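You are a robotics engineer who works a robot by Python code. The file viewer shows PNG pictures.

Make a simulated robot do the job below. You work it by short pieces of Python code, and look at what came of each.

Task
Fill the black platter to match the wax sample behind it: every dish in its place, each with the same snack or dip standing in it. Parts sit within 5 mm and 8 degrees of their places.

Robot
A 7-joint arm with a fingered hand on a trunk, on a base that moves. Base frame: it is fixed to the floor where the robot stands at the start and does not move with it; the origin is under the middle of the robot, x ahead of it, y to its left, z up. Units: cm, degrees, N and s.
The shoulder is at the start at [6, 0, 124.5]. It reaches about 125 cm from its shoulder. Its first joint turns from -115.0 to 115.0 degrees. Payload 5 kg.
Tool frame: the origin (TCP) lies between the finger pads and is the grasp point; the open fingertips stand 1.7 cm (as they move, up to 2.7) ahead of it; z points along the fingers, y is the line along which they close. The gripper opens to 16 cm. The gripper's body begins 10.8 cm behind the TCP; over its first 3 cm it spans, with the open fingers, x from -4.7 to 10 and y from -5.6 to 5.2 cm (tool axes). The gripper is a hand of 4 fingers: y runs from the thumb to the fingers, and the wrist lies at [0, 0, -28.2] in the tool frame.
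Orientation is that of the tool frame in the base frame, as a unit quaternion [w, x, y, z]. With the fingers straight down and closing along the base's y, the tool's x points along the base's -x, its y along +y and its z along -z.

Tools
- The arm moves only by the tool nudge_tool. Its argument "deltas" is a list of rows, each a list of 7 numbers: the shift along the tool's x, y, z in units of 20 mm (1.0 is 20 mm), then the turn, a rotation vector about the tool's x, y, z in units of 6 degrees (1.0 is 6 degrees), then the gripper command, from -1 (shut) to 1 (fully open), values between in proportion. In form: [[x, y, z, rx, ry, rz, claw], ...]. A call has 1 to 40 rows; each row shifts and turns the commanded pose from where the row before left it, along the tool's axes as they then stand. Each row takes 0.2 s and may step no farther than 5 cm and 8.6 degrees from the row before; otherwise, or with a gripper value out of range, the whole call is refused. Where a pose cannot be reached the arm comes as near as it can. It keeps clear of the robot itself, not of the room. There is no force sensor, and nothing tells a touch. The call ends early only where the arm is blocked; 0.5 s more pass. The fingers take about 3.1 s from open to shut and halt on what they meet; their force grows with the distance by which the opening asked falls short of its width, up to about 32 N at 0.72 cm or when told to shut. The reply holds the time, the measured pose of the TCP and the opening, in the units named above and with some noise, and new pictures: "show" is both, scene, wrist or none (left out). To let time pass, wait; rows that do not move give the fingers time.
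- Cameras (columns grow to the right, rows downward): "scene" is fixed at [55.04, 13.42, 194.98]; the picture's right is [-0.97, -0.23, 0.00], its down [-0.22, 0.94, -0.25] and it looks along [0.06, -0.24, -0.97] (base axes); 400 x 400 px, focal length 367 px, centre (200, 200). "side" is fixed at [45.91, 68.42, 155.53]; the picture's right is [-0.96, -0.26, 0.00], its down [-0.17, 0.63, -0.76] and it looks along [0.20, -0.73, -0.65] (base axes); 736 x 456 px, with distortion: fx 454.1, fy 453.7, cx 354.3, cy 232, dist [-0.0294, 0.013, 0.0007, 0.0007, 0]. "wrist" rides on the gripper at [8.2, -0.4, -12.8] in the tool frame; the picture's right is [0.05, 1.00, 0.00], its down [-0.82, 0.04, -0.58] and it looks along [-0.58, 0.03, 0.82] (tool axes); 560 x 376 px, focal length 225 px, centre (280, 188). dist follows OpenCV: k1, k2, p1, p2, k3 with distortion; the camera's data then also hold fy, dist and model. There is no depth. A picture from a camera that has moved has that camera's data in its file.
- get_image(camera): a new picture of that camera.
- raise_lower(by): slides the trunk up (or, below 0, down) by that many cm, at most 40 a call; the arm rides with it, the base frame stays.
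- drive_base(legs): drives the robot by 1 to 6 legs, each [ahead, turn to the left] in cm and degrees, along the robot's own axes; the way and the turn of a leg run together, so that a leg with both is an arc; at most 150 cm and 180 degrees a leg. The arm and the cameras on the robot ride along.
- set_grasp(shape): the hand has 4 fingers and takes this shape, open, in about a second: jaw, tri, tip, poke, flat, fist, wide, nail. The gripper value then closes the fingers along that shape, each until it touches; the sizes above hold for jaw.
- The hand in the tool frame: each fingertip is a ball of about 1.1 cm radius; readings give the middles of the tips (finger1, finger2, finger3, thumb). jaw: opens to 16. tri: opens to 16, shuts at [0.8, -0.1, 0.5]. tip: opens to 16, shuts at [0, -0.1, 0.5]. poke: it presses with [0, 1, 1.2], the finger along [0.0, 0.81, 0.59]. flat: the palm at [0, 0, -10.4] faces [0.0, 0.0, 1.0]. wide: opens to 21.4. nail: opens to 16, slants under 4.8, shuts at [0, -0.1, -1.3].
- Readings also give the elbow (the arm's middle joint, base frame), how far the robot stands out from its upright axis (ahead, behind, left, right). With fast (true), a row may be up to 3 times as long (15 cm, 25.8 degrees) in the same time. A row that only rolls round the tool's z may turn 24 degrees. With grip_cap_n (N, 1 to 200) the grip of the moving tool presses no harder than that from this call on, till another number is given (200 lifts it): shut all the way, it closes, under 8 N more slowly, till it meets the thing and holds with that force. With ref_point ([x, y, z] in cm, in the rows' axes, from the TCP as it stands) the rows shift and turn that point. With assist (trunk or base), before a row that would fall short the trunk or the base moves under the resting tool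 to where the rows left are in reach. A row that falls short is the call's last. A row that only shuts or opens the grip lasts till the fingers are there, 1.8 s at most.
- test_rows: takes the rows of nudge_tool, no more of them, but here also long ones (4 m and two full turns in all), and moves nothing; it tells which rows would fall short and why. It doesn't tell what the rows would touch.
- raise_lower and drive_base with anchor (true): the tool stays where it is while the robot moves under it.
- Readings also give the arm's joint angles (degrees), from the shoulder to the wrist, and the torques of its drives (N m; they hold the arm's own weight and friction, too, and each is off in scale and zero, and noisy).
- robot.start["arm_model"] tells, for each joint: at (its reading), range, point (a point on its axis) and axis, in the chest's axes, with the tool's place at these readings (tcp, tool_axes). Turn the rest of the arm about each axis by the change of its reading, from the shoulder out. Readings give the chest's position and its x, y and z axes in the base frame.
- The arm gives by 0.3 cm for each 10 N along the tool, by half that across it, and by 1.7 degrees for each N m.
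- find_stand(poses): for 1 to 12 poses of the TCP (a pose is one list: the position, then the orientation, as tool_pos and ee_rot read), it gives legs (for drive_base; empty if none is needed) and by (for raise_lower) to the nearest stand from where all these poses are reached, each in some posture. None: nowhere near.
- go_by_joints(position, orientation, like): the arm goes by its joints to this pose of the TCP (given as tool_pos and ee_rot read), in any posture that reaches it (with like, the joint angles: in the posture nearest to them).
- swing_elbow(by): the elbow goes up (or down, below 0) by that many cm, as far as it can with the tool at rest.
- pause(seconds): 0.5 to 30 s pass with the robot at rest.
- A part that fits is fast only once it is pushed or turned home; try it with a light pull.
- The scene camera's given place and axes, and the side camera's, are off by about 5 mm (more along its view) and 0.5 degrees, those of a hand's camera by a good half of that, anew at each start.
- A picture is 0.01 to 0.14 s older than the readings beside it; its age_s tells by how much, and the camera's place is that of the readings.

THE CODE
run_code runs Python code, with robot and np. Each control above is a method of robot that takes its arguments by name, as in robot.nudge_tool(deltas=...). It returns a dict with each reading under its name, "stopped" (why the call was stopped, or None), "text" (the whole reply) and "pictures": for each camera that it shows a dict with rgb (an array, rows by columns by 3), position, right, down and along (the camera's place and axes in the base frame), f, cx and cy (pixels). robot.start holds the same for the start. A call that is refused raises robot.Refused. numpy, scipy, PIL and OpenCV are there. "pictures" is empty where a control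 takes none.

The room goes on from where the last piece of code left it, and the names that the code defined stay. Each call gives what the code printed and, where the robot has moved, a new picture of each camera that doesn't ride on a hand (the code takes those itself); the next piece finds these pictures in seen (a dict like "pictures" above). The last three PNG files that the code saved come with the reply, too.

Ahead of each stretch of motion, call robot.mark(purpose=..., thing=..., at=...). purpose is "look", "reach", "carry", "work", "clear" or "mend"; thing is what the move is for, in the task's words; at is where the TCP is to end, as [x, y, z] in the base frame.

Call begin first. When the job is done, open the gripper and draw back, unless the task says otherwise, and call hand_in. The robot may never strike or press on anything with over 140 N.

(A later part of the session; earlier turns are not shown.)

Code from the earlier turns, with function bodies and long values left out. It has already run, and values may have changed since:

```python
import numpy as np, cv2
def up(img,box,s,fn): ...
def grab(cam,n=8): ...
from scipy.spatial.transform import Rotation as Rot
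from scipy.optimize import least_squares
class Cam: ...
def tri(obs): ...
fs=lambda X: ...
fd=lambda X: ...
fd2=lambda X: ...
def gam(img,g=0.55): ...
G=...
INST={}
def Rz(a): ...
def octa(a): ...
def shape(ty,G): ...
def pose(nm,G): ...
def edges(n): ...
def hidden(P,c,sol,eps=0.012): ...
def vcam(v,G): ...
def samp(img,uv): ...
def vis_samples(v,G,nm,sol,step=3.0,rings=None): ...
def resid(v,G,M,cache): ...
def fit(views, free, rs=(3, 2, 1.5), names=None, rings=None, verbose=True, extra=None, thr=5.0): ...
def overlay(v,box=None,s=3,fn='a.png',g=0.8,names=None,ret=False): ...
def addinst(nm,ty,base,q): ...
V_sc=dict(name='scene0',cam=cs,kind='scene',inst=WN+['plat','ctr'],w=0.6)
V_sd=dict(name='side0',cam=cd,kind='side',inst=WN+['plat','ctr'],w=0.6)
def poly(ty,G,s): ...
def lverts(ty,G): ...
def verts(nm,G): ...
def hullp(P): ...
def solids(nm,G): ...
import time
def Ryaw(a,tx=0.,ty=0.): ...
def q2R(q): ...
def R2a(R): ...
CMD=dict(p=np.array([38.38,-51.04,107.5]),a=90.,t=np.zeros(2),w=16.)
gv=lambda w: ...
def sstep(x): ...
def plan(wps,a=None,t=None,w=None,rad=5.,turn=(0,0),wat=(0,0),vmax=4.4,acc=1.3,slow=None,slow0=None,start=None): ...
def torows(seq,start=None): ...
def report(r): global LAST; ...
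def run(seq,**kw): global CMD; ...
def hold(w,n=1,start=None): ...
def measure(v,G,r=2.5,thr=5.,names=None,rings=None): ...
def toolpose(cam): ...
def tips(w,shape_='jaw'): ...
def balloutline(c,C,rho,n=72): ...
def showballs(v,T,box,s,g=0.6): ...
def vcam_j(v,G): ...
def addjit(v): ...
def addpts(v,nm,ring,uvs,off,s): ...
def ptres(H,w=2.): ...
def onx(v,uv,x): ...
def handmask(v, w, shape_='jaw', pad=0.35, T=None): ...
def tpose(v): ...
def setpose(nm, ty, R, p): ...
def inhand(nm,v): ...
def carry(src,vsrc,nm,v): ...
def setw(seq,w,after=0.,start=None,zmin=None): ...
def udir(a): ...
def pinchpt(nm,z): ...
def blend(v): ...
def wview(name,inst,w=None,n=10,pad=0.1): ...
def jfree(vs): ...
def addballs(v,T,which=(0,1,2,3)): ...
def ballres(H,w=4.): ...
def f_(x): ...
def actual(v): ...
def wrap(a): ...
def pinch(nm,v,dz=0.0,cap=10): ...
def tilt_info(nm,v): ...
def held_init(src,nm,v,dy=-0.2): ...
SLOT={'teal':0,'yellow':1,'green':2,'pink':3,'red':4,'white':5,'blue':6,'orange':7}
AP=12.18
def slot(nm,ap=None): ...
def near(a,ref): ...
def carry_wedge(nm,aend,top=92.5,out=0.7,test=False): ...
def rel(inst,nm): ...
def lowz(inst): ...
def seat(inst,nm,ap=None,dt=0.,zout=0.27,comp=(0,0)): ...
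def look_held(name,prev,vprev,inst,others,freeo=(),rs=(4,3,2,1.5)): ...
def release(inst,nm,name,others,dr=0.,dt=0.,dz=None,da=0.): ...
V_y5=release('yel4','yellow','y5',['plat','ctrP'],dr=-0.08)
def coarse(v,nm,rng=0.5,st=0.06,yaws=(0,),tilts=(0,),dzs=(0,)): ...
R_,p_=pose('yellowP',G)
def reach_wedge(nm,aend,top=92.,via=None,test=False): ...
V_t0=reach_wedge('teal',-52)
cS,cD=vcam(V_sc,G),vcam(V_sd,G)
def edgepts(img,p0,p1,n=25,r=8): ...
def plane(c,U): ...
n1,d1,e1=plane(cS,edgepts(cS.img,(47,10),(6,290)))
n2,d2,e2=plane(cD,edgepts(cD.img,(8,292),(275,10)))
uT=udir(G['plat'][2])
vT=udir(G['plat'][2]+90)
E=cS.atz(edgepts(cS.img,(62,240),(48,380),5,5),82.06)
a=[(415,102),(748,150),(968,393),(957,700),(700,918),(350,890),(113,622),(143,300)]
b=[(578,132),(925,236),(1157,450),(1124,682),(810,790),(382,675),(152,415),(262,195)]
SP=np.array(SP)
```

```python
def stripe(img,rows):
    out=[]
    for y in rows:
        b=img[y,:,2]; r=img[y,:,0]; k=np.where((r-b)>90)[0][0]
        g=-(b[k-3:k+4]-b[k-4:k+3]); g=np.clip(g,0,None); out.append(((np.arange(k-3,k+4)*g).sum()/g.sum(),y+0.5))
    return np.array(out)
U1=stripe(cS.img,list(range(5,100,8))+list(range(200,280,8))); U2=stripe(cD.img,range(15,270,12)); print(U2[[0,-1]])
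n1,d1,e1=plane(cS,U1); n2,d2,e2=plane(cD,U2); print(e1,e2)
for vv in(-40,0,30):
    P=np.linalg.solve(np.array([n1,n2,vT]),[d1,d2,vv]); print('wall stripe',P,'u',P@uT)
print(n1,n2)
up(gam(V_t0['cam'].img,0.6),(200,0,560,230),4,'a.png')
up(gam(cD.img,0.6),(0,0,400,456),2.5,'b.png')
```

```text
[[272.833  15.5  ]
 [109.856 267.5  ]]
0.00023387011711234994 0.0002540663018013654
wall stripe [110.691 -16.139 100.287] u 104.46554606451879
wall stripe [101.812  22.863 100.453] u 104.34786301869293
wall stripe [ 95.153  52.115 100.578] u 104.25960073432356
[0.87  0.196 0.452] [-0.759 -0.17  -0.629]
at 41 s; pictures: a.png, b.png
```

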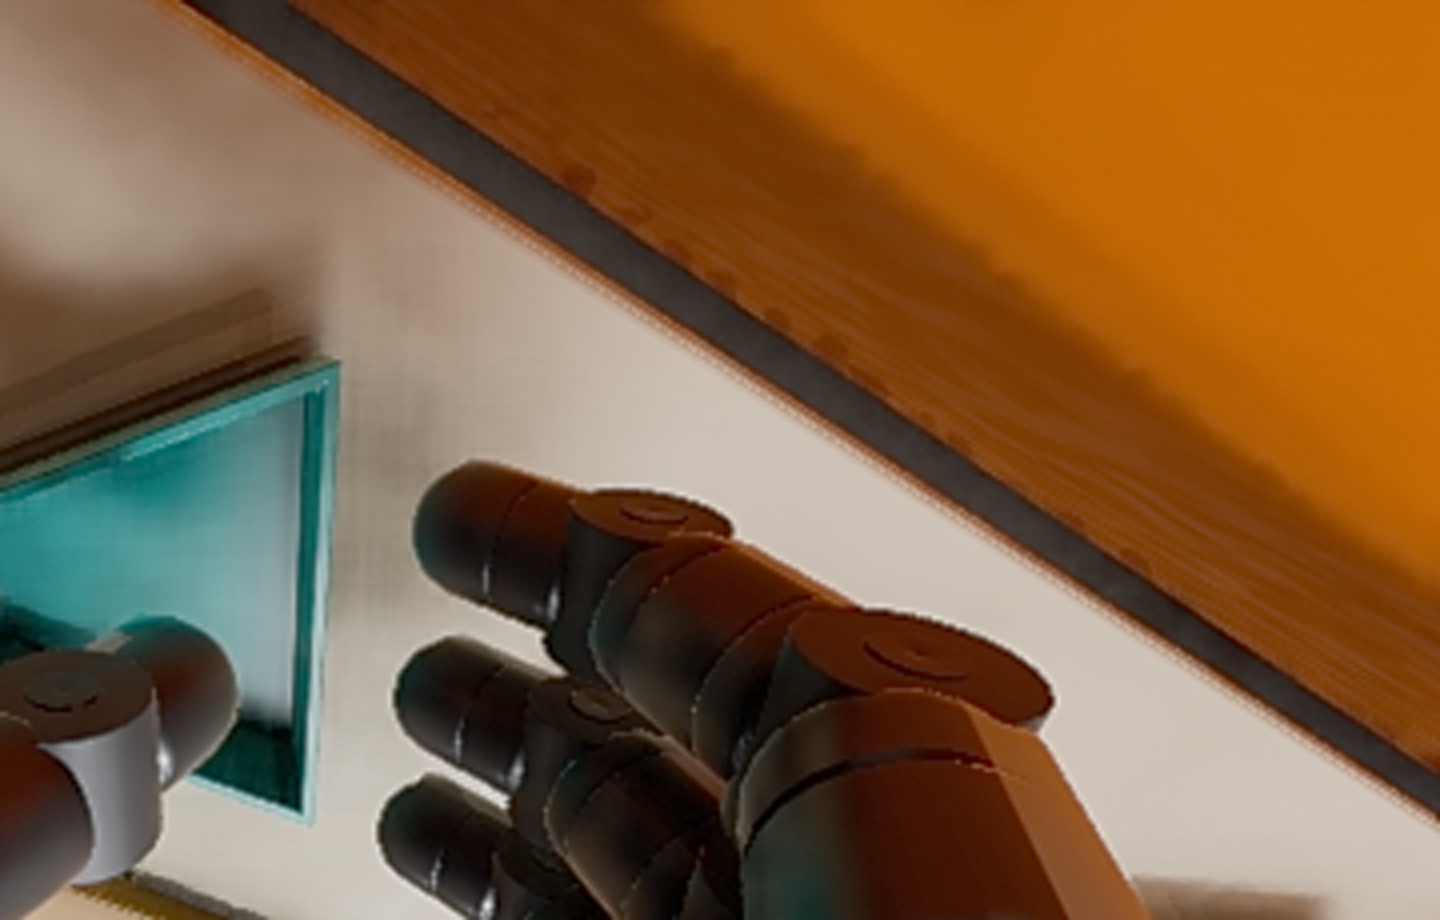

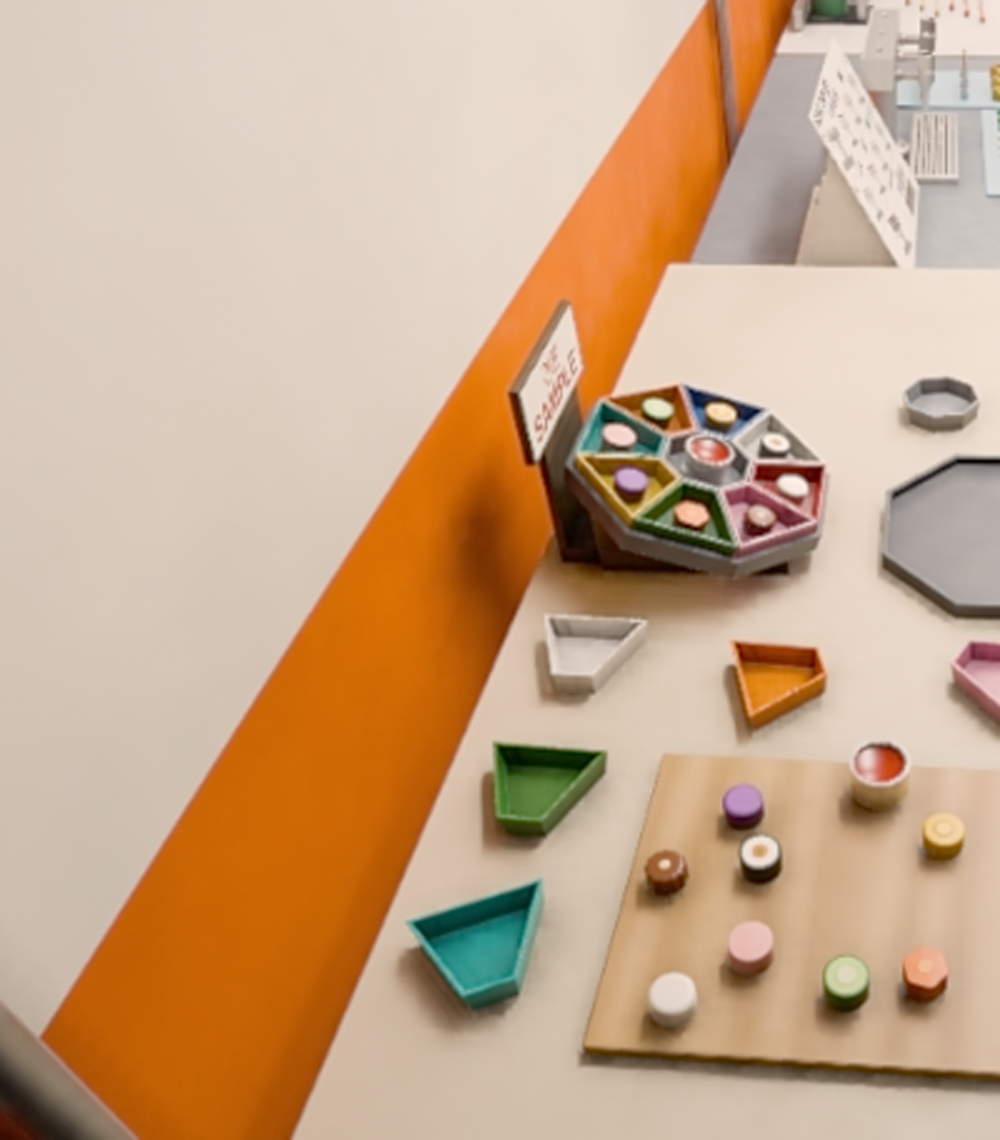

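```python
nS=np.linalg.svd(SP-SP.mean(0))[2][-1]; nS*=np.sign(nS[2]); cSm=SP.mean(0); print('sample tilt',np.degrees(np.arccos(nS[2])))
ring=cSm+(SP-cSm)*1.055
samp_pts=np.vstack([SP+0.1*nS,ring-1.3*nS,ring-3.5*nS,cSm+(SP-cSm)*0.78+0.9*nS,cSm+(SP-cSm)*0.2+2.2*nS,np.c_[(cSm+(SP-cSm)*0.9)[:,:2],np.full(8,82.)]])
def box_uv(u0,u1,v0,v1,z0,z1): return np.array([u*uT+v*vT+[0,0,z] for u in(u0,u1) for v in(v0,v1) for z in(z0,z1)])
def cylpts(x,y,r,z0,z1): an=np.linspace(0,2*np.pi,12,endpoint=False); return np.vstack([np.c_[x+r*np.cos(an),y+r*np.sin(an),np.full(12,z)] for z in(z0,z1)])
OBS={'sample':hullp(samp_pts),'sign':hullp(box_uv(95,98,-46.6,-27.8,82,104.5)),'wall':hullp(box_uv(103.5,130,-120,80,0,200)),
     'dip':hullp(cylpts(61.9,11.6,2.6,82,86.8)),'snacks':hullp(box_uv(53,84,-4,22,82,85.3))}
def handspheres(w):
    I=lambda a,b,c_:np.interp(w,[0,12,16],[a,b,c_]); out=[]; ch=[]
    for x in (3,0,-3): ch.append(([[x,w/2+1.1,0.6],[x,I(2.8,7.5,9.0),I(-1.7,-2.3,-2.3)],[x,I(4.3,6.9,7.6),I(-5.5,-6.5,-6.3)],[x,4.2,-11.5]],[1.1,1.4,1.7,1.7]))
    ch.append(([[0,-w/2-1.3,0.4],[0,I(-2.6,-7.2,-9.0),I(-2,-2.3,-2.3)],[0,I(-4.9,-7.3,-8.2),I(-5.3,-6.4,-6.3)],[0,-4.2,-11.5]],[1.3,1.7,2.1,1.9]))
    for P,R in ch:
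        P=np.array(P,float)
        for k in range(3):
            for u in np.linspace(0,1,4): out.append([*(P[k]+(P[k+1]-P[k])*u),R[k]+(R[k+1]-R[k])*u])
    out+=[[8.7,-0.4,-13.3,2.2],[6,0,-14,1.5],[-5.5,0,-15,2],[0,0,-15,6],[0,0,-22,4.5],[0,0,-28,6]]
    return np.array(out)
def clearance(seq,held=None,skip=()):
    res={}
    full=[CMD]+list(seq)
    for s0,s1 in zip(full[:-1],full[1:]):
      for u in(0.5,1):
        p=s0['p']+(s1['p']-s0['p'])*u; R=Ryaw(s0['a']+(s1['a']-s0['a'])*u,*s1['t']); Sx=handspheres(s1['w'])
        if held is not None: Sx=np.vstack([Sx,np.c_[held,np.zeros(len(held))]])
        C=p+Sx[:,:3]@R.T
        for k,(N,d) in OBS.items():
            if k not in skip: res[k]=min(res.get(k,99),((C@N.T-d).max(1)-Sx[:,3]).min())
    return {k:round(float(x),1) for k,x in res.items()}
def heldpts(inst,v):
    Rt,pt=tpose(v); V=verts(inst,G); n=len(V)//4; V=V[list(range(n))+list(range(2*n,3*n))]; V=np.vstack([V,(V+np.roll(V.reshape(2,n,3),1,1).reshape(-1,3))/2]); return (V-pt)@Rt
PLACED=['yellow']
def gaps(over=None):
    Q={k:G[k+'P'][:3] for k in PLACED}; Q.update(over or {}); w,D,k_=G['wd']; out={}
    def top(q): o=poly('wedge',G,0); return o@Rz(q[2])[:2,:2].T+q[:2]
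    pc=G['plat']; cq=G['ctrP']; inv={v:k for k,v in SLOT.items()}
    for nm,q in Q.items():
        a=pc[2]+45*SLOT[nm]; u=udir(a)[:2]; P=top(q); uc=udir(a+((cq[2]-a+22.5)%45-22.5))[:2]
        out[nm+'-rim']=G['pd'][0]-G['pd'][1]+0.14-((P[:2]-pc[:2])@u).max()
        out[nm+'-ctr']=((P[2:]-cq[:2])@uc).min()-G['cd'][0]
        nx=inv[(SLOT[nm]+1)%8]
        if nx in Q:
            n=udir(a+112.5)[:2]; P2=top(Q[nx]); out[nm+'-'+nx]=min((P2[0]-P[1])@n,(P2[3]-P[2])@n)
    return out
def bestslot(nm):
    rest=[k for k in SLOT if k not in PLACED]
    def mk(x):
        o={}
        for k,(r_,t_) in zip(rest,x.reshape(-1,2)):
            p,a=slot(k,AP+r_); o[k]=np.r_[(p+t_*udir(a+90))[:2],a]
        return o
    def f(x):
        g=gaps(mk(x)); return np.r_[[np.exp(-(v_+(0.05 if 'ctr' in k else 0))/0.2) for k,v_ in g.items()],x*0.5]
    x=least_squares(f,np.zeros(2*len(rest))).x; i=rest.index(nm); g=gaps(mk(x))
    print('aim',nm,x.reshape(-1,2)[i],{k:round(float(v_),2) for k,v_ in g.items() if nm in k},'least gap %.2f'%min(g.values()))
    return x.reshape(-1,2)[i]
print(gaps()); bestslot('teal')
pinch('teal',V_t0); time.sleep(0.3)
def look_pinch(nm,name,inst):
    v=wview(name,[],0.3); held_init(nm,inst,v,-0.1); G[inst][5]=-1.0; G[inst][3]+=0.1; v['inst']=[inst]
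    coarse(v,inst,rng=0.48,yaws=(-1,0,1),dzs=(-0.1,0.1)); fit([v],[(inst,range(6))],rs=(2,1.5,1.2)); tilt_info(inst,v); return v
V_t1=look_pinch('teal','t1','tea1')
overlay(V_t1,(130,40,450,280),4,'a.png')
```

```text
sample tilt 17.89166575136509
{'yellow-rim': np.float64(0.35041667489018025), 'yellow-ctr': np.float64(0.07392811765745932)}
aim teal [ 0.021 -0.129] {'teal-rim': 0.19, 'teal-ctr': 0.34, 'teal-yellow': 0.17, 'orange-teal': 0.18} least gap 0.07
actual [87.014 30.065 87.413] -52.628415689384454 target [87.026 30.064 84.564] -52.823479971887
t 43.3 stop None pos [87.19, 29.99, 84.63] cmd [87.091 30.085 84.751] a -52.7 rot err [-0.145  0.072 -0.036] w 0.02
   tips [[3.02, 0.75, 0.55], [0.02, 0.75, 0.76], [-3.06, 0.88, 0.66], [-0.02, -1.55, 0.37]] 
   q [-26.7, 69.2, -12.9, 60.7, 15.3, 51.4, 65.0] elbow [49.59, 20.68, 138.12] tq [-2.34, -52.13, -1.76, -14.61, -0.71, -0.23, 0.33]
t1 231 med|e| 0.16; 
tea1 [ 87.282  30.089 -50.992  82.276   1.201  -2.007] wall top in hand [ 0.032 -0.103 -0.185] yaw in hand 1.60
at 43 s; pictures: scene, side, a.png
```

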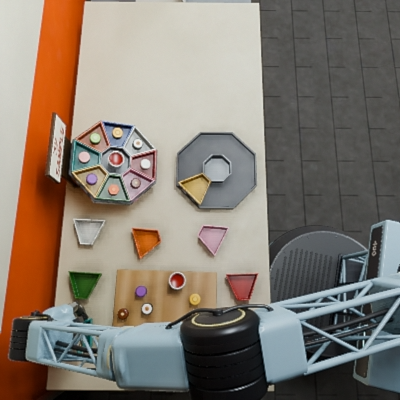

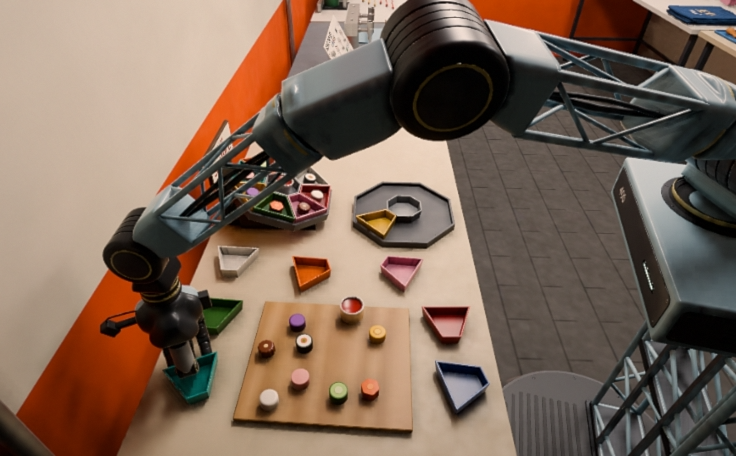

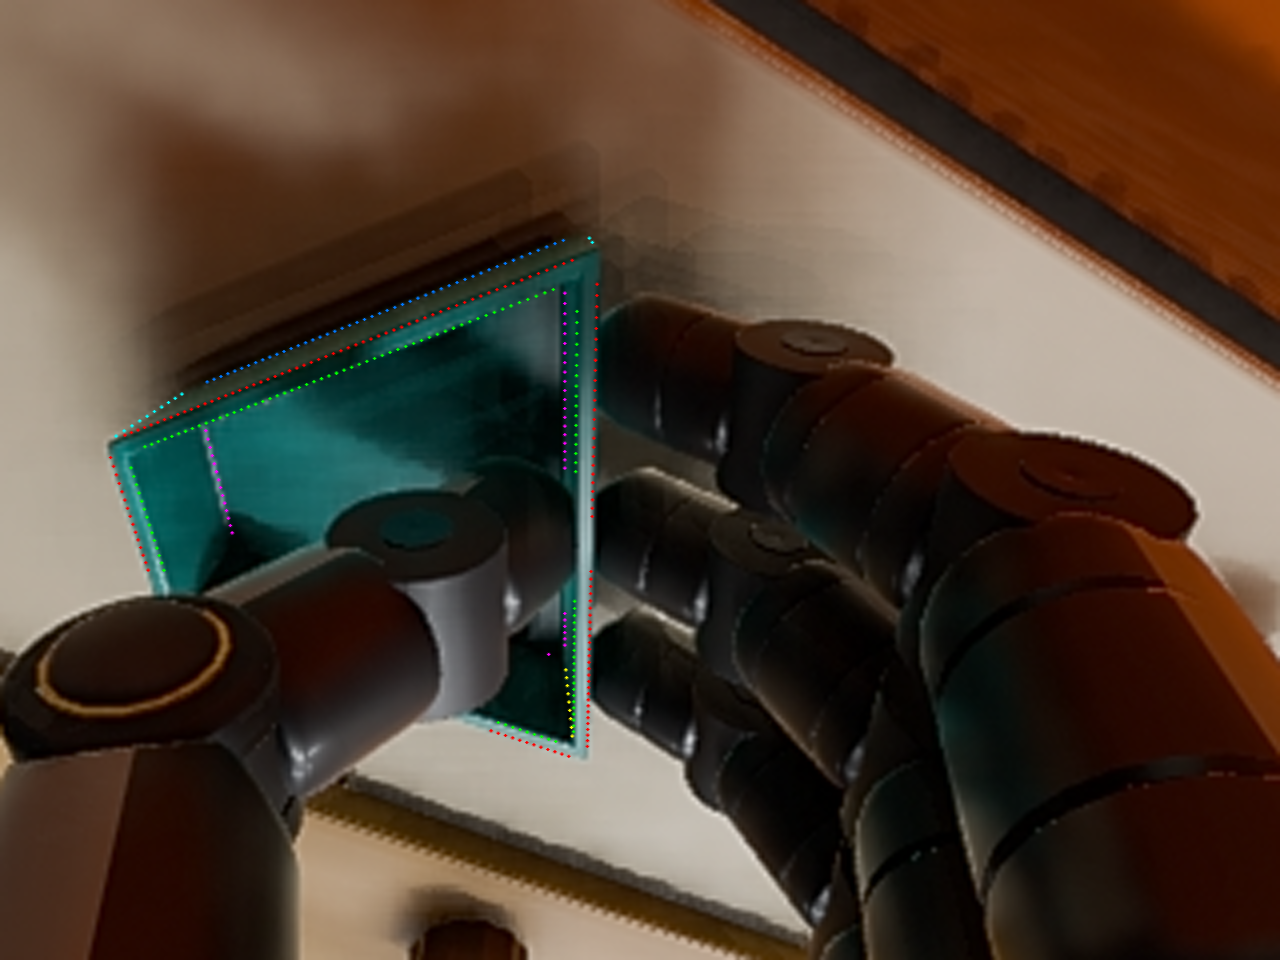

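```python
def R2at(R,aref):
    a0=near(R2a(R),aref)
    s=least_squares(lambda x:Rot.from_matrix(Ryaw(*x).T@R).as_rotvec(),[a0,0,0]).x; return s[0],s[1:]
def dishpose(nm,dr,dt,z,pitch,roll=0.):
    o,a=slot(nm,AP+dr); p=o+dt*udir(a+90); p[2]=z
    return Rz(a)@Rot.from_rotvec(np.radians([roll,pitch,0])).as_matrix(),p
def carry_wedge(nm,inst,v,aend,top=92.5,out=0.7,via=None,side=0.,turn=None,go=True,tilt=(None,None)):
    aim=bestslot(nm); Rh,ph=inhand(inst,v)
    Rd,pd=dishpose(nm,aim[0]+out,aim[1]+side,84.85,G[inst][5] if tilt[0] is None else tilt[0],G[inst][4] if tilt[1] is None else tilt[1])
    Rt=Rd@Rh.T; p=pd-Rt@ph; a,t=R2at(Rt,aend); c=CMD['p']; mid=[] if via is None else [list(via)]
    if tilt[0] is None: t=CMD['t']
    seq=plan([[c[0],c[1],top]]+mid+[[p[0],p[1],top],p],a=a,t=t,rad=[(max(top-c[2]-3,2),7)]+[10]*len(mid)+[(7,top-p[2]-2.2)],turn=turn or (4,4),vmax=4.2,acc=1.0,slow=(2.5,1.2),slow0=(0.8,0.9))
    tr=robot.test_rows(deltas=torows(seq)[:40])['text']; cl=clearance(seq,heldpts(inst,v)); print(len(seq),tr.split('\n')[0],cl)
    if not go or not tr.startswith('every') or min(cl.values())<0.8: print(tr); return None
    o,_=slot(nm); robot.mark(purpose='carry',thing=nm+' dish',at=[float(p[0]),float(p[1]),85.75])
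    return run(seq)
def others(): return ['plat','ctrP']+[k+'P' for k in PLACED]
def look_held(name,prev,vprev,inst,freeo=False,crs=True):
    v=wview(name,[],0.3); carry(prev,vprev,inst,v); v['inst']=[inst]+others()
    if crs: coarse(v,inst,rng=0.24,yaws=(-1.5,-0.75,0,0.75,1.5),tilts=(-2,-1,0,1))
    fit([v],jfree([v]),rs=(3,2),names=['plat'],verbose=False) 
    carry_j=G[v['jit']].copy()
    Rt,pt=toolpose(v['cam']); R_,p_=pose(inst,G); Rt2,pt2=tpose(v); setpose(inst,'wedge',Rt2@Rt.T@R_,pt2+Rt2@Rt.T@(p_-pt))
    fit([v],[(inst,range(6))]+jfree([v]),rs=(2,1.5,1.2))
    tilt_info(inst,v); print('jit',G[v['jit']]); return v
r=carry_wedge('teal','tea1',V_t1,12,top=94,via=(68.5,-6,94))
if r:
    V_t2=look_held('t2','tea1',V_t1,'tea2'); rel('tea2','teal'); overlay(V_t2,None,2.8,'a.png')
```

```text
aim teal [ 0.021 -0.129] {'teal-rim': 0.19, 'teal-ctr': 0.34, 'teal-yellow': 0.17, 'orange-teal': 0.18} least gap 0.07
Traceback (most recent call last):
  File "code36", line 27, in <module>
    r=carry_wedge('teal','tea1',V_t1,12,top=94,via=(68.5,-6,94))
  File "code36", line 13, in carry_wedge
    seq=plan([[c[0],c[1],top]]+mid+[[p[0],p[1],top],p],a=a,t=t,rad=[(max(top-c[2]-3,2),7)]+[10]*len(mid)+[(7,top-p[2]-2.2)],turn=turn or (4,4),vmax=4.2,acc=1.0,slow=(2.5,1.2),slow0=(0.8,0.9))
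  File "code8", line 18, in plan
    r=rad[k-1] if np.ndim(rad) else rad
                  ~~~~~~~^^^^^
ValueError: setting an array element with a sequence. The requested array has an inhomogeneous shape after 1 dimensions. The detected shape was (3,) + inhomogeneous part.
at 43 s; pictures: none, as the robot has not moved
```

```python
_plan=plan
def plan(wps,rad=5.,**kw):
    if isinstance(rad,list): rad=[(r if isinstance(r,tuple) else (r,r)) for r in rad]
    return _plan(wps,rad=rad,**kw)
r=carry_wedge('teal','tea1',V_t1,12,top=94,via=(68.5,-6,94))
if r:
    V_t2=look_held('t2','tea1',V_t1,'tea2'); rel('tea2','teal'); overlay(V_t2,None,2.8,'a.png')
```

```text
aim teal [ 0.021 -0.129] {'teal-rim': 0.19, 'teal-ctr': 0.34, 'teal-yellow': 0.17, 'orange-teal': 0.18} least gap 0.07
22 every row is in reach {'sample': 1.8, 'sign': 13.5, 'wall': 2.0, 'dip': 4.6, 'snacks': 2.5}
t 48.1 stop None pos [70.61, -22.72, 86.99] cmd [ 70.646 -22.567  87.167] a 11.1 rot err [0.234 0.104 0.02 ] w 0.02
   tips [[2.93, 0.6, 0.72], [0.02, 0.75, 0.76], [-3.06, 0.88, 0.66], [-0.06, -1.42, 0.44]] 
   q [22.1, 50.8, 3.7, 98.6, -5.7, 31.0, -25.9] elbow [44.64, -15.34, 152.54] tq [-3.66, -43.0, 2.86, -12.01, -0.78, -0.37, 0.25]
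t2 1149 med|e| 0.16; 
tea2 [ 70.594 -22.749  13.082  84.664   0.423  -3.001] wall top in hand [ 0.018 -0.105 -0.155] yaw in hand 2.00
jit [-0.083  0.008 -0.029  0.018  0.046  0.013]
tea2 vs slot: radial +0.65 tangential -0.38 yaw +0.43 z/tilt [84.664  0.423 -3.001]
at 48 s; pictures: scene, side, a.png
```

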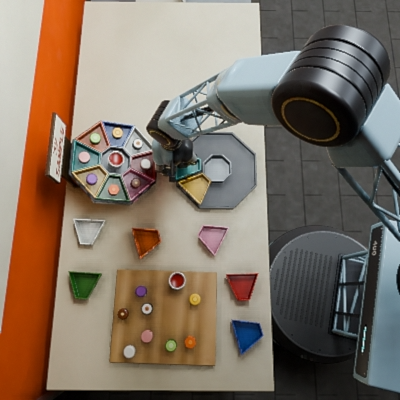

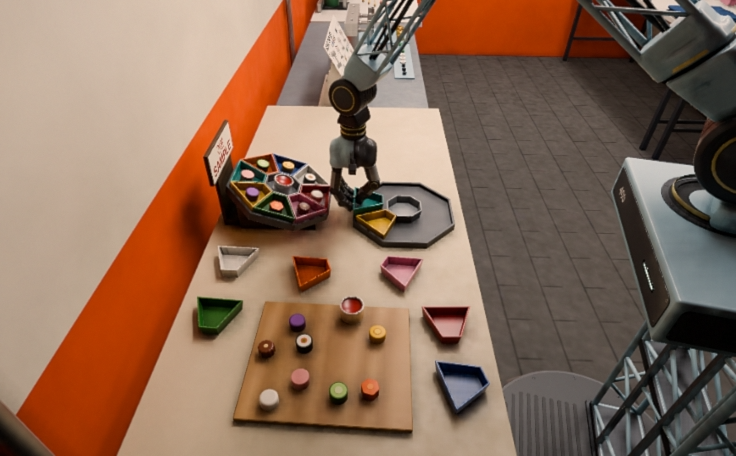

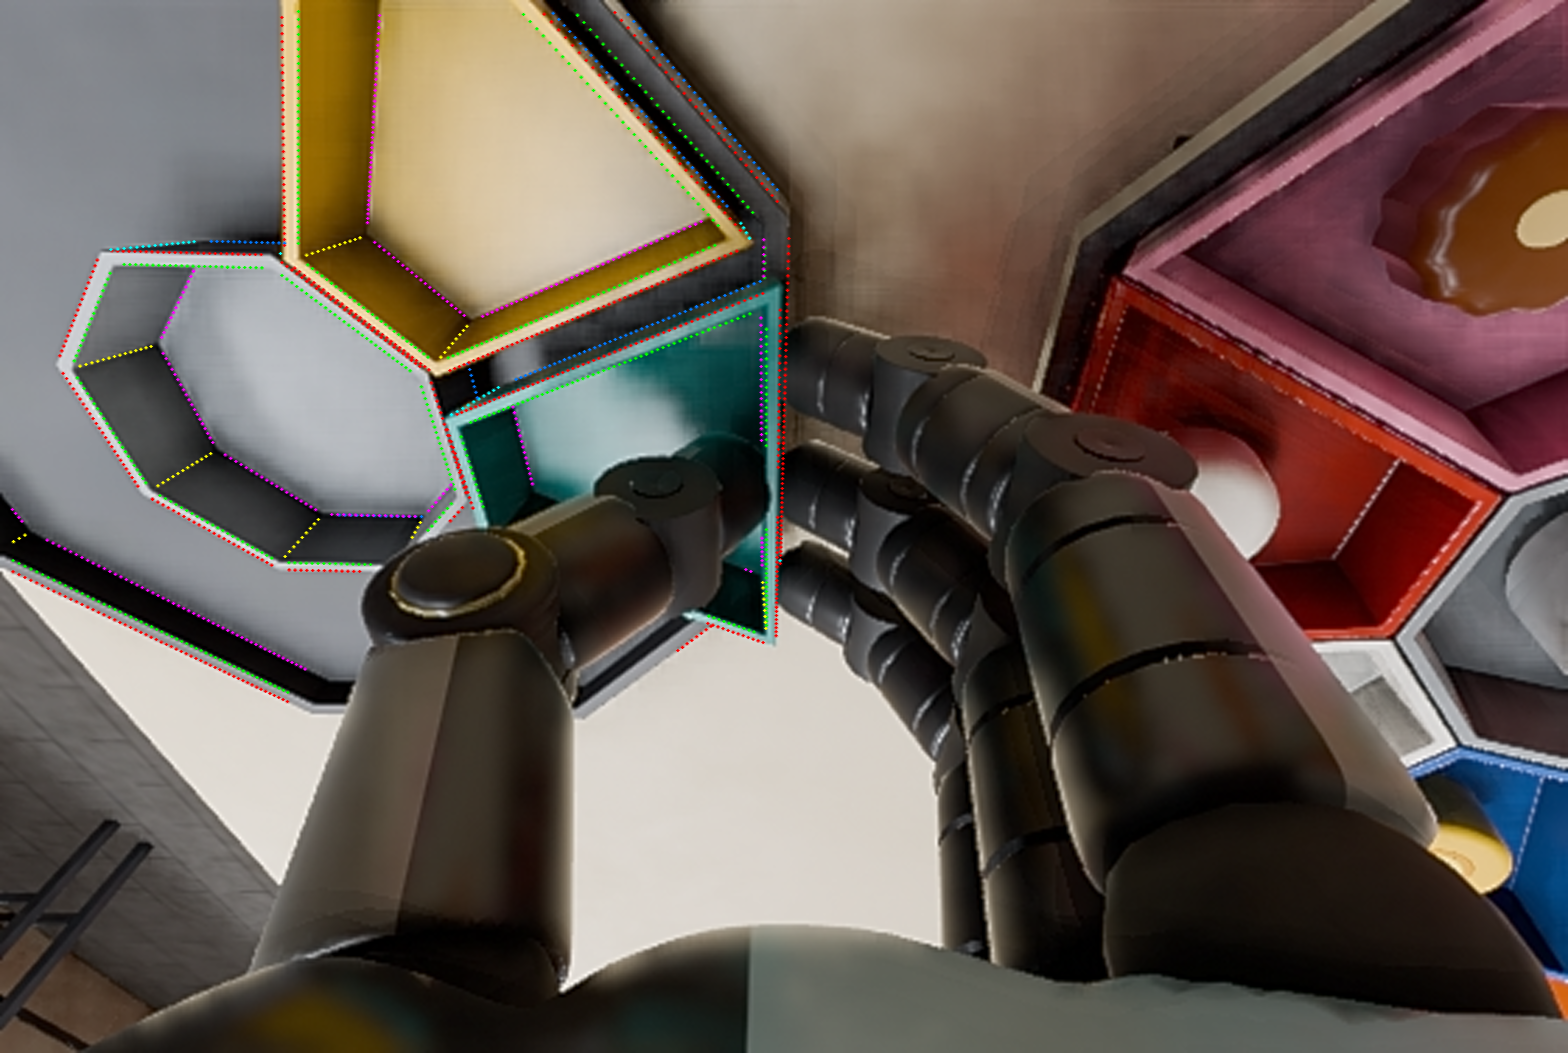

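```python
def refresh(views,held,extra_free=()):
    ks=['ctrP']+[k+'P' for k in PLACED]
    old={k:G[k].copy() for k in ks}
    fit(views,[(h,range(6)) for h in held]+jfree(views)+[(k,[0,1],0.15) for k in ks]+[(k,[2],1.5) for k in ks]+list(extra_free),rs=(2.0,1.5,1.2))
    print('shifts',{k:np.round((G[k]-old[k])[:3],2).tolist() for k in ks if np.abs((G[k]-old[k])[:2]).max()>0.02})
def topts(inst,v,Rd,pd):
    Rh,ph=inhand(inst,v); Rt,pt=tpose(v); Rn=Rd@Rh.T; pn=pd-Rn@ph
    a,t=R2at(Rn@Rt.T@Ryaw(CMD['a'],*CMD['t']),CMD['a']); return CMD['p']+pn-pt,a,t,pn
def seat(inst,v,nm,bias=0.08,ztcp=None,go=True):
    aim=bestslot(nm); zf=G['zt'][0]+G['pd'][3]; zr=G['zt'][0]+G['pd'][2]
    Rh,ph=inhand(inst,v); top=(ph+Rh@np.array([0,0,G['dd'][1]]))[2]; ztip=np.mean([f[2] for f in LAST['fingertips'][:3]])
    zo=max(zr+1.17+ztip-top-G['dd'][1],zf+0.1); pitch=-min(np.degrees((zo-zf-0.03)/7.3),4.)
    if abs(pitch-G[inst][5])<0.8 : pitch=G[inst][5]; zo=max(zo,zf-np.radians(pitch)*7.3+0.03)
    Rd,pd=dishpose(nm,aim[0]+bias,aim[1],zo,pitch,0. if abs(G[inst][4])>0.6 else G[inst][4])
    p,a,t,pn=topts(inst,v,Rd,pd); h=max(0,zr+0.2-zo); h=min(h,CMD['p'][2]-p[2])
    print('outer gap %.2f pitch %.1f tcp'%(zo-zf,pitch),pn,'move',p-CMD['p'],a,t)
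    if go: return run(plan([p+[0,0,h],p],a=a,t=t,rad=0.3,vmax=0.4,turn=(0,h*0.7)))
refresh([V_y5,V_t2],['tea2']); rel('tea2','teal'); rel('yellowP','yellow'); print(G['ctrP'][:3]-G['plat'][:3])
seat('tea2',V_t2,'teal')
V_t3=look_held('t3','tea2',V_t2,'tea3'); rel('tea3','teal'); print(lowz('tea3'),gaps({'teal':G['tea3'][:3]})); overlay(V_t3,None,2.8,'a.png')
```

```text
y5 906 med|e| 0.13; t2 1150 med|e| 0.15; 
shifts {}
tea2 vs slot: radial +0.66 tangential -0.39 yaw +0.44 z/tilt [84.656  0.396 -2.983]
yellowP vs slot: radial -0.14 tangential -0.07 yaw -0.09 z/tilt [0. 0. 0.]
[-0.167  0.015 90.189]
aim teal [ 0.023 -0.133] {'teal-rim': 0.19, 'teal-ctr': 0.33, 'teal-yellow': 0.17, 'orange-teal': 0.18} least gap 0.08
outer gap 0.63 pitch -4.0 tcp [ 69.952 -22.679  85.863] move [-0.639  0.116 -1.138] 10.605793639413907 [-1.016  0.036]
t 49.2 stop None pos [70.15, -22.45, 86.01] cmd [ 70.008 -22.451  86.029] a 10.6 rot err [ 0.122 -0.039  0.143] w 0.02
   tips [[2.93, 0.6, 0.72], [0.02, 0.75, 0.76], [-3.06, 0.88, 0.66], [-0.06, -1.42, 0.44]] 
   q [22.6, 51.0, 4.0, 100.2, -5.4, 28.2, -25.9] elbow [44.15, -15.62, 152.31] tq [-2.93, -41.83, 3.9, -11.09, -0.54, -0.17, 0.35]
t3 1156 med|e| 0.16; 
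tea3 [ 70.103 -22.515  12.63   83.675   0.047  -4.08 ] wall top in hand [ 0.019 -0.105 -0.149] yaw in hand 2.01
jit [-0.096  0.074 -0.008  0.     0.017  0.05 ]
tea3 vs slot: radial +0.22 tangential -0.05 yaw -0.03 z/tilt [83.675  0.047 -4.08 ]
83.1516718906715 {'yellow-rim': np.float64(0.33831372542308813), 'yellow-ctr': np.float64(0.08113426959236758), 'teal-rim': np.float64(-0.011889999698507125), 'teal-ctr': np.float64(0.5219442149956466), 'teal-yellow': np.float64(0.1665081593922899)}
at 49 s; pictures: scene, side, a.png
```

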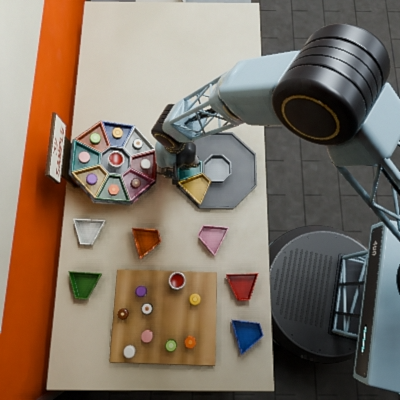

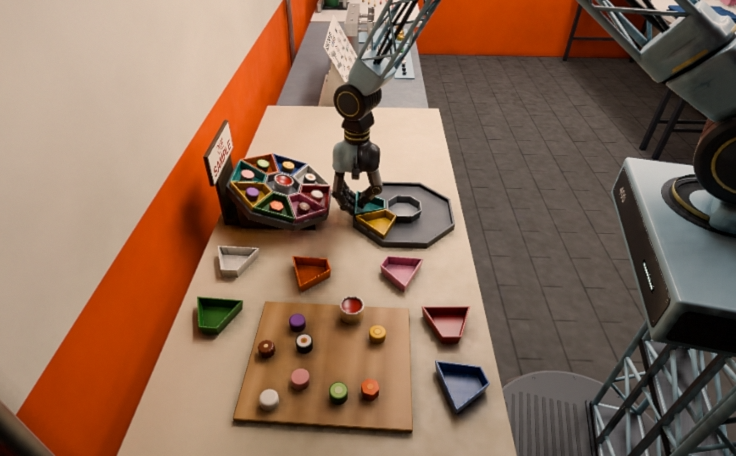

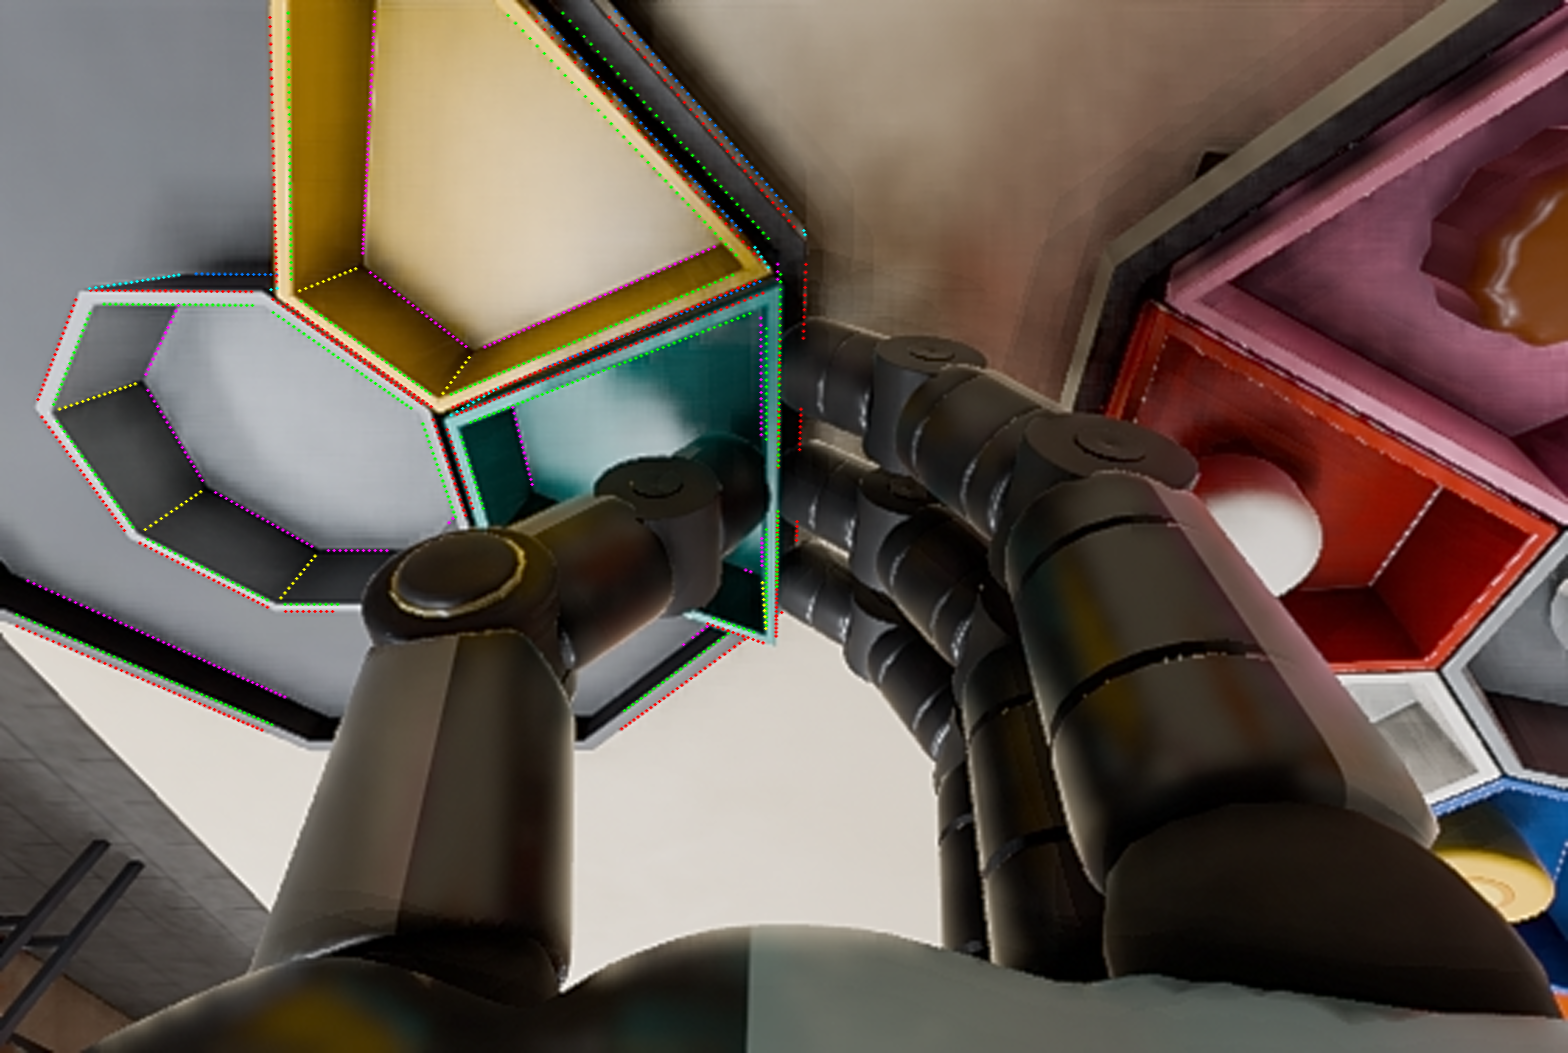

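```python
def release(inst,nm,name,dr=0.,dt=0.,dz=0.,da=0.,w=2.6):
    o,a=slot(nm); d=dr*udir(a)+dt*udir(a+90)+[0,0,dz]
    if np.linalg.norm(d)>0.04 or da: run(plan([CMD['p']+d],a=CMD['a']+da,vmax=0.5))
    robot.mark(purpose='clear',thing=nm+' dish',at=list(CMD['p']+[0,0,4]))
    run(hold(w)); time.sleep(0.4)
    addinst(nm+'P','wedge','plat',[*(G[inst][:2]+d[:2]),G[inst][2]])
    v=wview(name,[nm+'P']+others(),w)
    fit([v],jfree([v]),rs=(3,2),names=['plat'],verbose=False)
    coarse(v,nm+'P',rng=0.48,yaws=(-1.5,-0.75,0,0.75,1.5))
    fit([v],[(nm+'P',[0,1,2])]+jfree([v]),rs=(1.5,1.2))
    if nm not in PLACED: PLACED.append(nm)
    refresh([v],[]); rel(nm+'P',nm)
    R_,p_=pose(nm+'P',G); setpose('tmp','wedge',R_,p_); v['inst'][0]='tmp'
    fit([v],[('tmp',range(6))],rs=(1.5,1.2),names=['tmp'],verbose=False); print('free fit z/tilt',G['tmp'][3:],'floor',G['zt'][0]+G['pd'][3]); v['inst'][0]=nm+'P'
    print({k:round(float(x),2) for k,x in gaps().items()},'ctr',G['ctrP'][:3]-G['plat'][:3])
    return v
V_t4=release('tea3','teal','t4',dr=-0.12,dt=-0.06,dz=-0.17)
overlay(V_t4,None,2.8,'a.png')
```

```text
t 49.9 stop None pos [69.88, -22.53, 85.95] cmd [ 69.904 -22.536  85.859] a 10.6 rot err [ 0.122 -0.039  0.143] w 0.02
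   tips [[2.93, 0.6, 0.72], [0.02, 0.75, 0.76], [-3.06, 0.88, 0.66], [-0.06, -1.42, 0.44]] 
   q [22.7, 51.1, 4.0, 100.4, -5.4, 27.9, -25.9] elbow [44.15, -15.62, 152.31] tq [-2.9, -41.81, 2.82, -11.08, -0.68, -0.18, 0.37]
t 51.4 stop None pos [69.89, -22.53, 85.93] cmd [ 69.904 -22.536  85.859] a 10.6 rot err [ 0.122 -0.039  0.143] w 2.66
   tips [[2.99, 2.28, 0.73], [-0.01, 2.3, 0.6], [-3.1, 2.35, 0.63], [0.02, -2.61, 0.4]] 
   q [22.7, 51.1, 4.0, 100.4, -5.4, 28.0, -25.9] elbow [44.55, -15.81, 152.58] tq [-3.65, -42.17, 3.38, -10.16, -0.6, -0.27, 0.25]
t4 1249 med|e| 0.16; 
t4 1250 med|e| 0.15; 
shifts {}
tealP vs slot: radial -0.13 tangential -0.11 yaw -0.35 z/tilt [0. 0. 0.]
free fit z/tilt [82.901  0.318 -0.191] floor 82.89290740767206
{'yellow-rim': 0.32, 'yellow-ctr': 0.08, 'teal-rim': 0.31, 'teal-ctr': 0.17, 'teal-yellow': 0.07} ctr [-0.168  0.025 89.987]
at 51 s; pictures: scene, side, a.png
```

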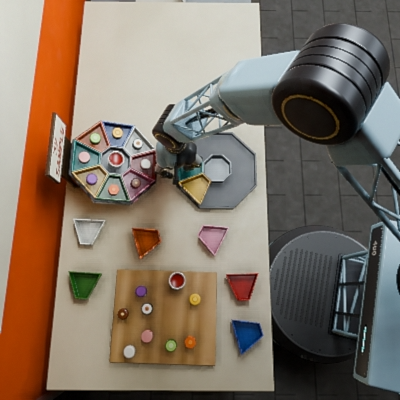

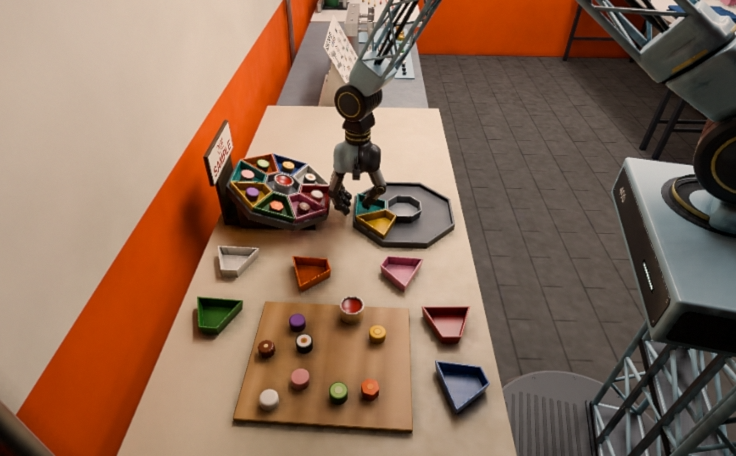

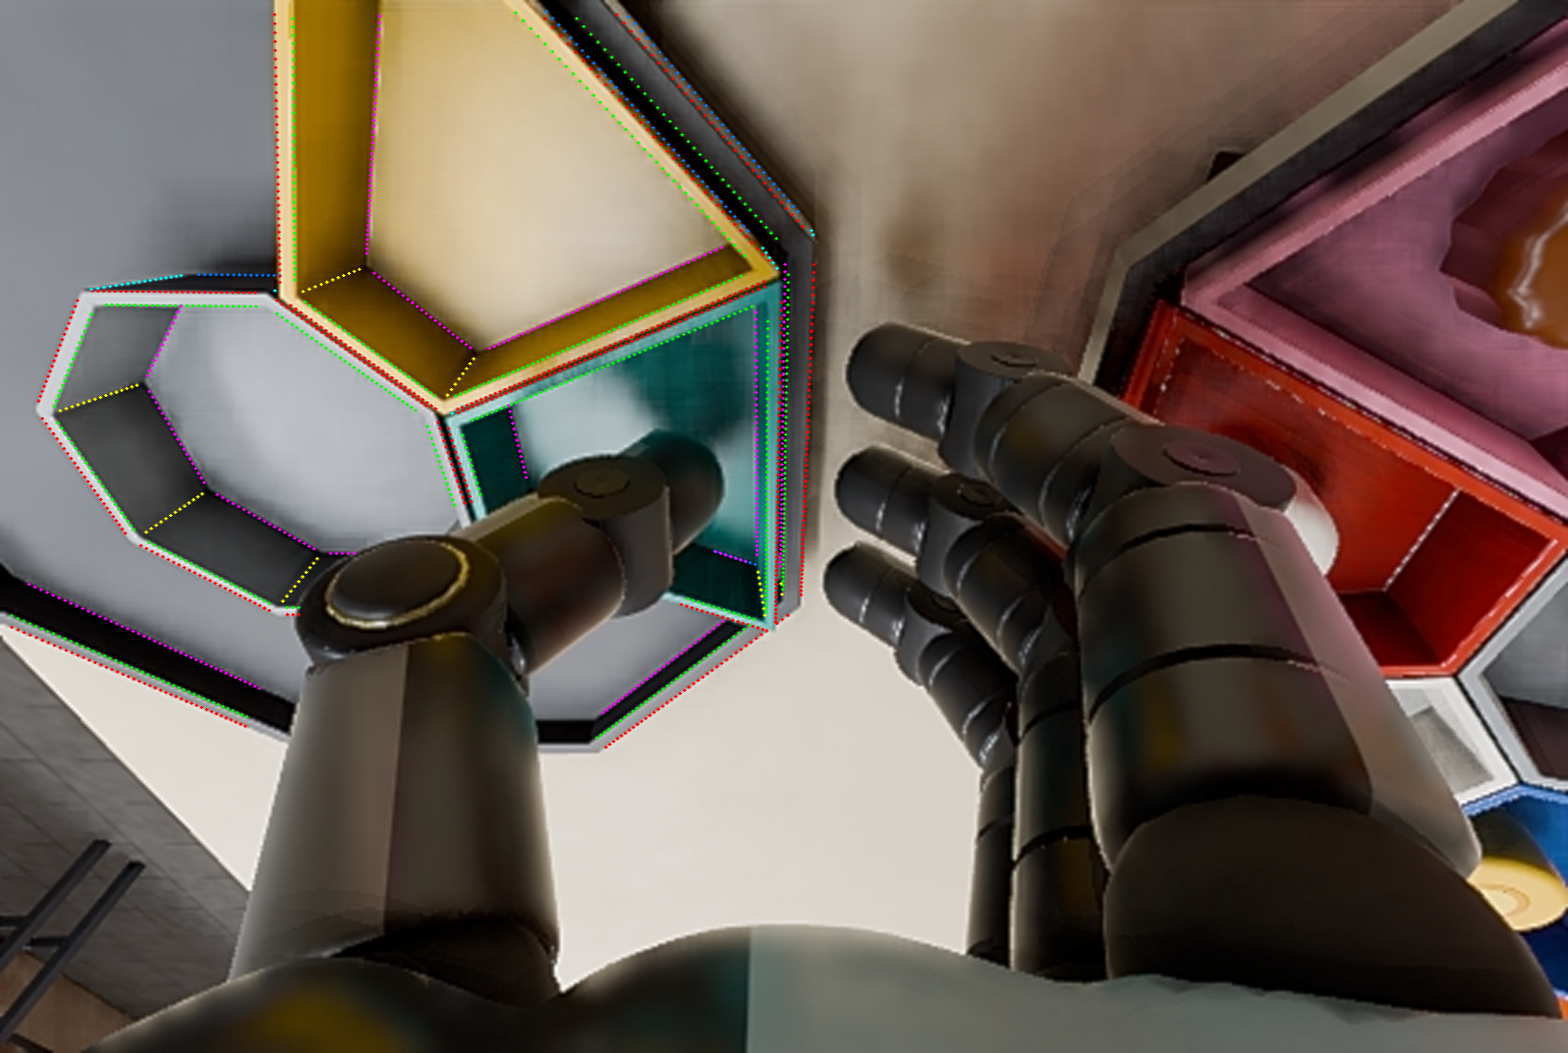

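```python
def reach_wedge(nm,aend,top=92.,via=None,go=True,pt=None,yaw=None,turn=(2.5,2.0),minc=0.8):
    p=pinchpt(nm,87.6) if pt is None else np.r_[pt[:2],87.6]; a=near(G[nm][2] if yaw is None else yaw,aend); c=CMD['p']
    mid=[] if via is None else [list(via)]
    seq=plan([[c[0],c[1],top]]+mid+[[p[0],p[1],top],p],a=a,t=(0,0),rad=[(max(top-c[2]-2.2,2),8)]+[10]*len(mid)+[(8,3.5)],turn=turn,vmax=4.6,acc=1.2,slow=(1.5,1.5))
    tr=robot.test_rows(deltas=torows(seq)[:40])['text']; cl=clearance(seq); print(len(seq),tr.split('\n')[0],cl)
    if not go or not tr.startswith('every') or min(cl.values())<minc: print(tr); return None
    robot.mark(purpose='reach',thing=nm+' dish',at=[float(p[0]),float(p[1]),84.6])
    run(seq)
    v=wview(nm+'_h',[nm],CMD['w']); q0=G[nm].copy()
    coarse(v,nm,rng=0.6,yaws=(-1.5,0,1.5)); fit([v],[(nm,[0,1,2])],rs=(2,1.5,1.2)); print(nm,G[nm][:3],'moved by',(G[nm]-q0)[:3])
    return v
V_o0=reach_wedge('orange',30,top=93,via=(68,-8,93))
if V_o0: overlay(V_o0,None,2.5,'a.png')
```

```text
12 every row is in reach {'sample': 1.4, 'sign': 12.3, 'wall': 20.8, 'dip': 9.8, 'snacks': 3.9}
t 54.3 stop None pos [76.69, 3.58, 87.56] cmd [76.546  3.397 87.6  ] a 30.7 rot err [ 0.1   -0.057 -0.088] w 2.62
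   tips [[3.01, 2.35, 0.57], [-0.01, 2.3, 0.6], [-3.1, 2.35, 0.63], [0.02, -2.61, 0.4]] 
   q [2.0, 51.9, 6.8, 95.2, -10.0, 33.6, -20.3] elbow [47.93, -1.13, 151.98] tq [-1.84, -43.0, 3.79, -12.55, -0.61, -0.3, 0.19]
orange_h 255 med|e| 0.22; 
orange [76.773  3.5   30.779] moved by [0.098 0.027 0.1  ]
at 54 s; pictures: scene, side, a.png
```

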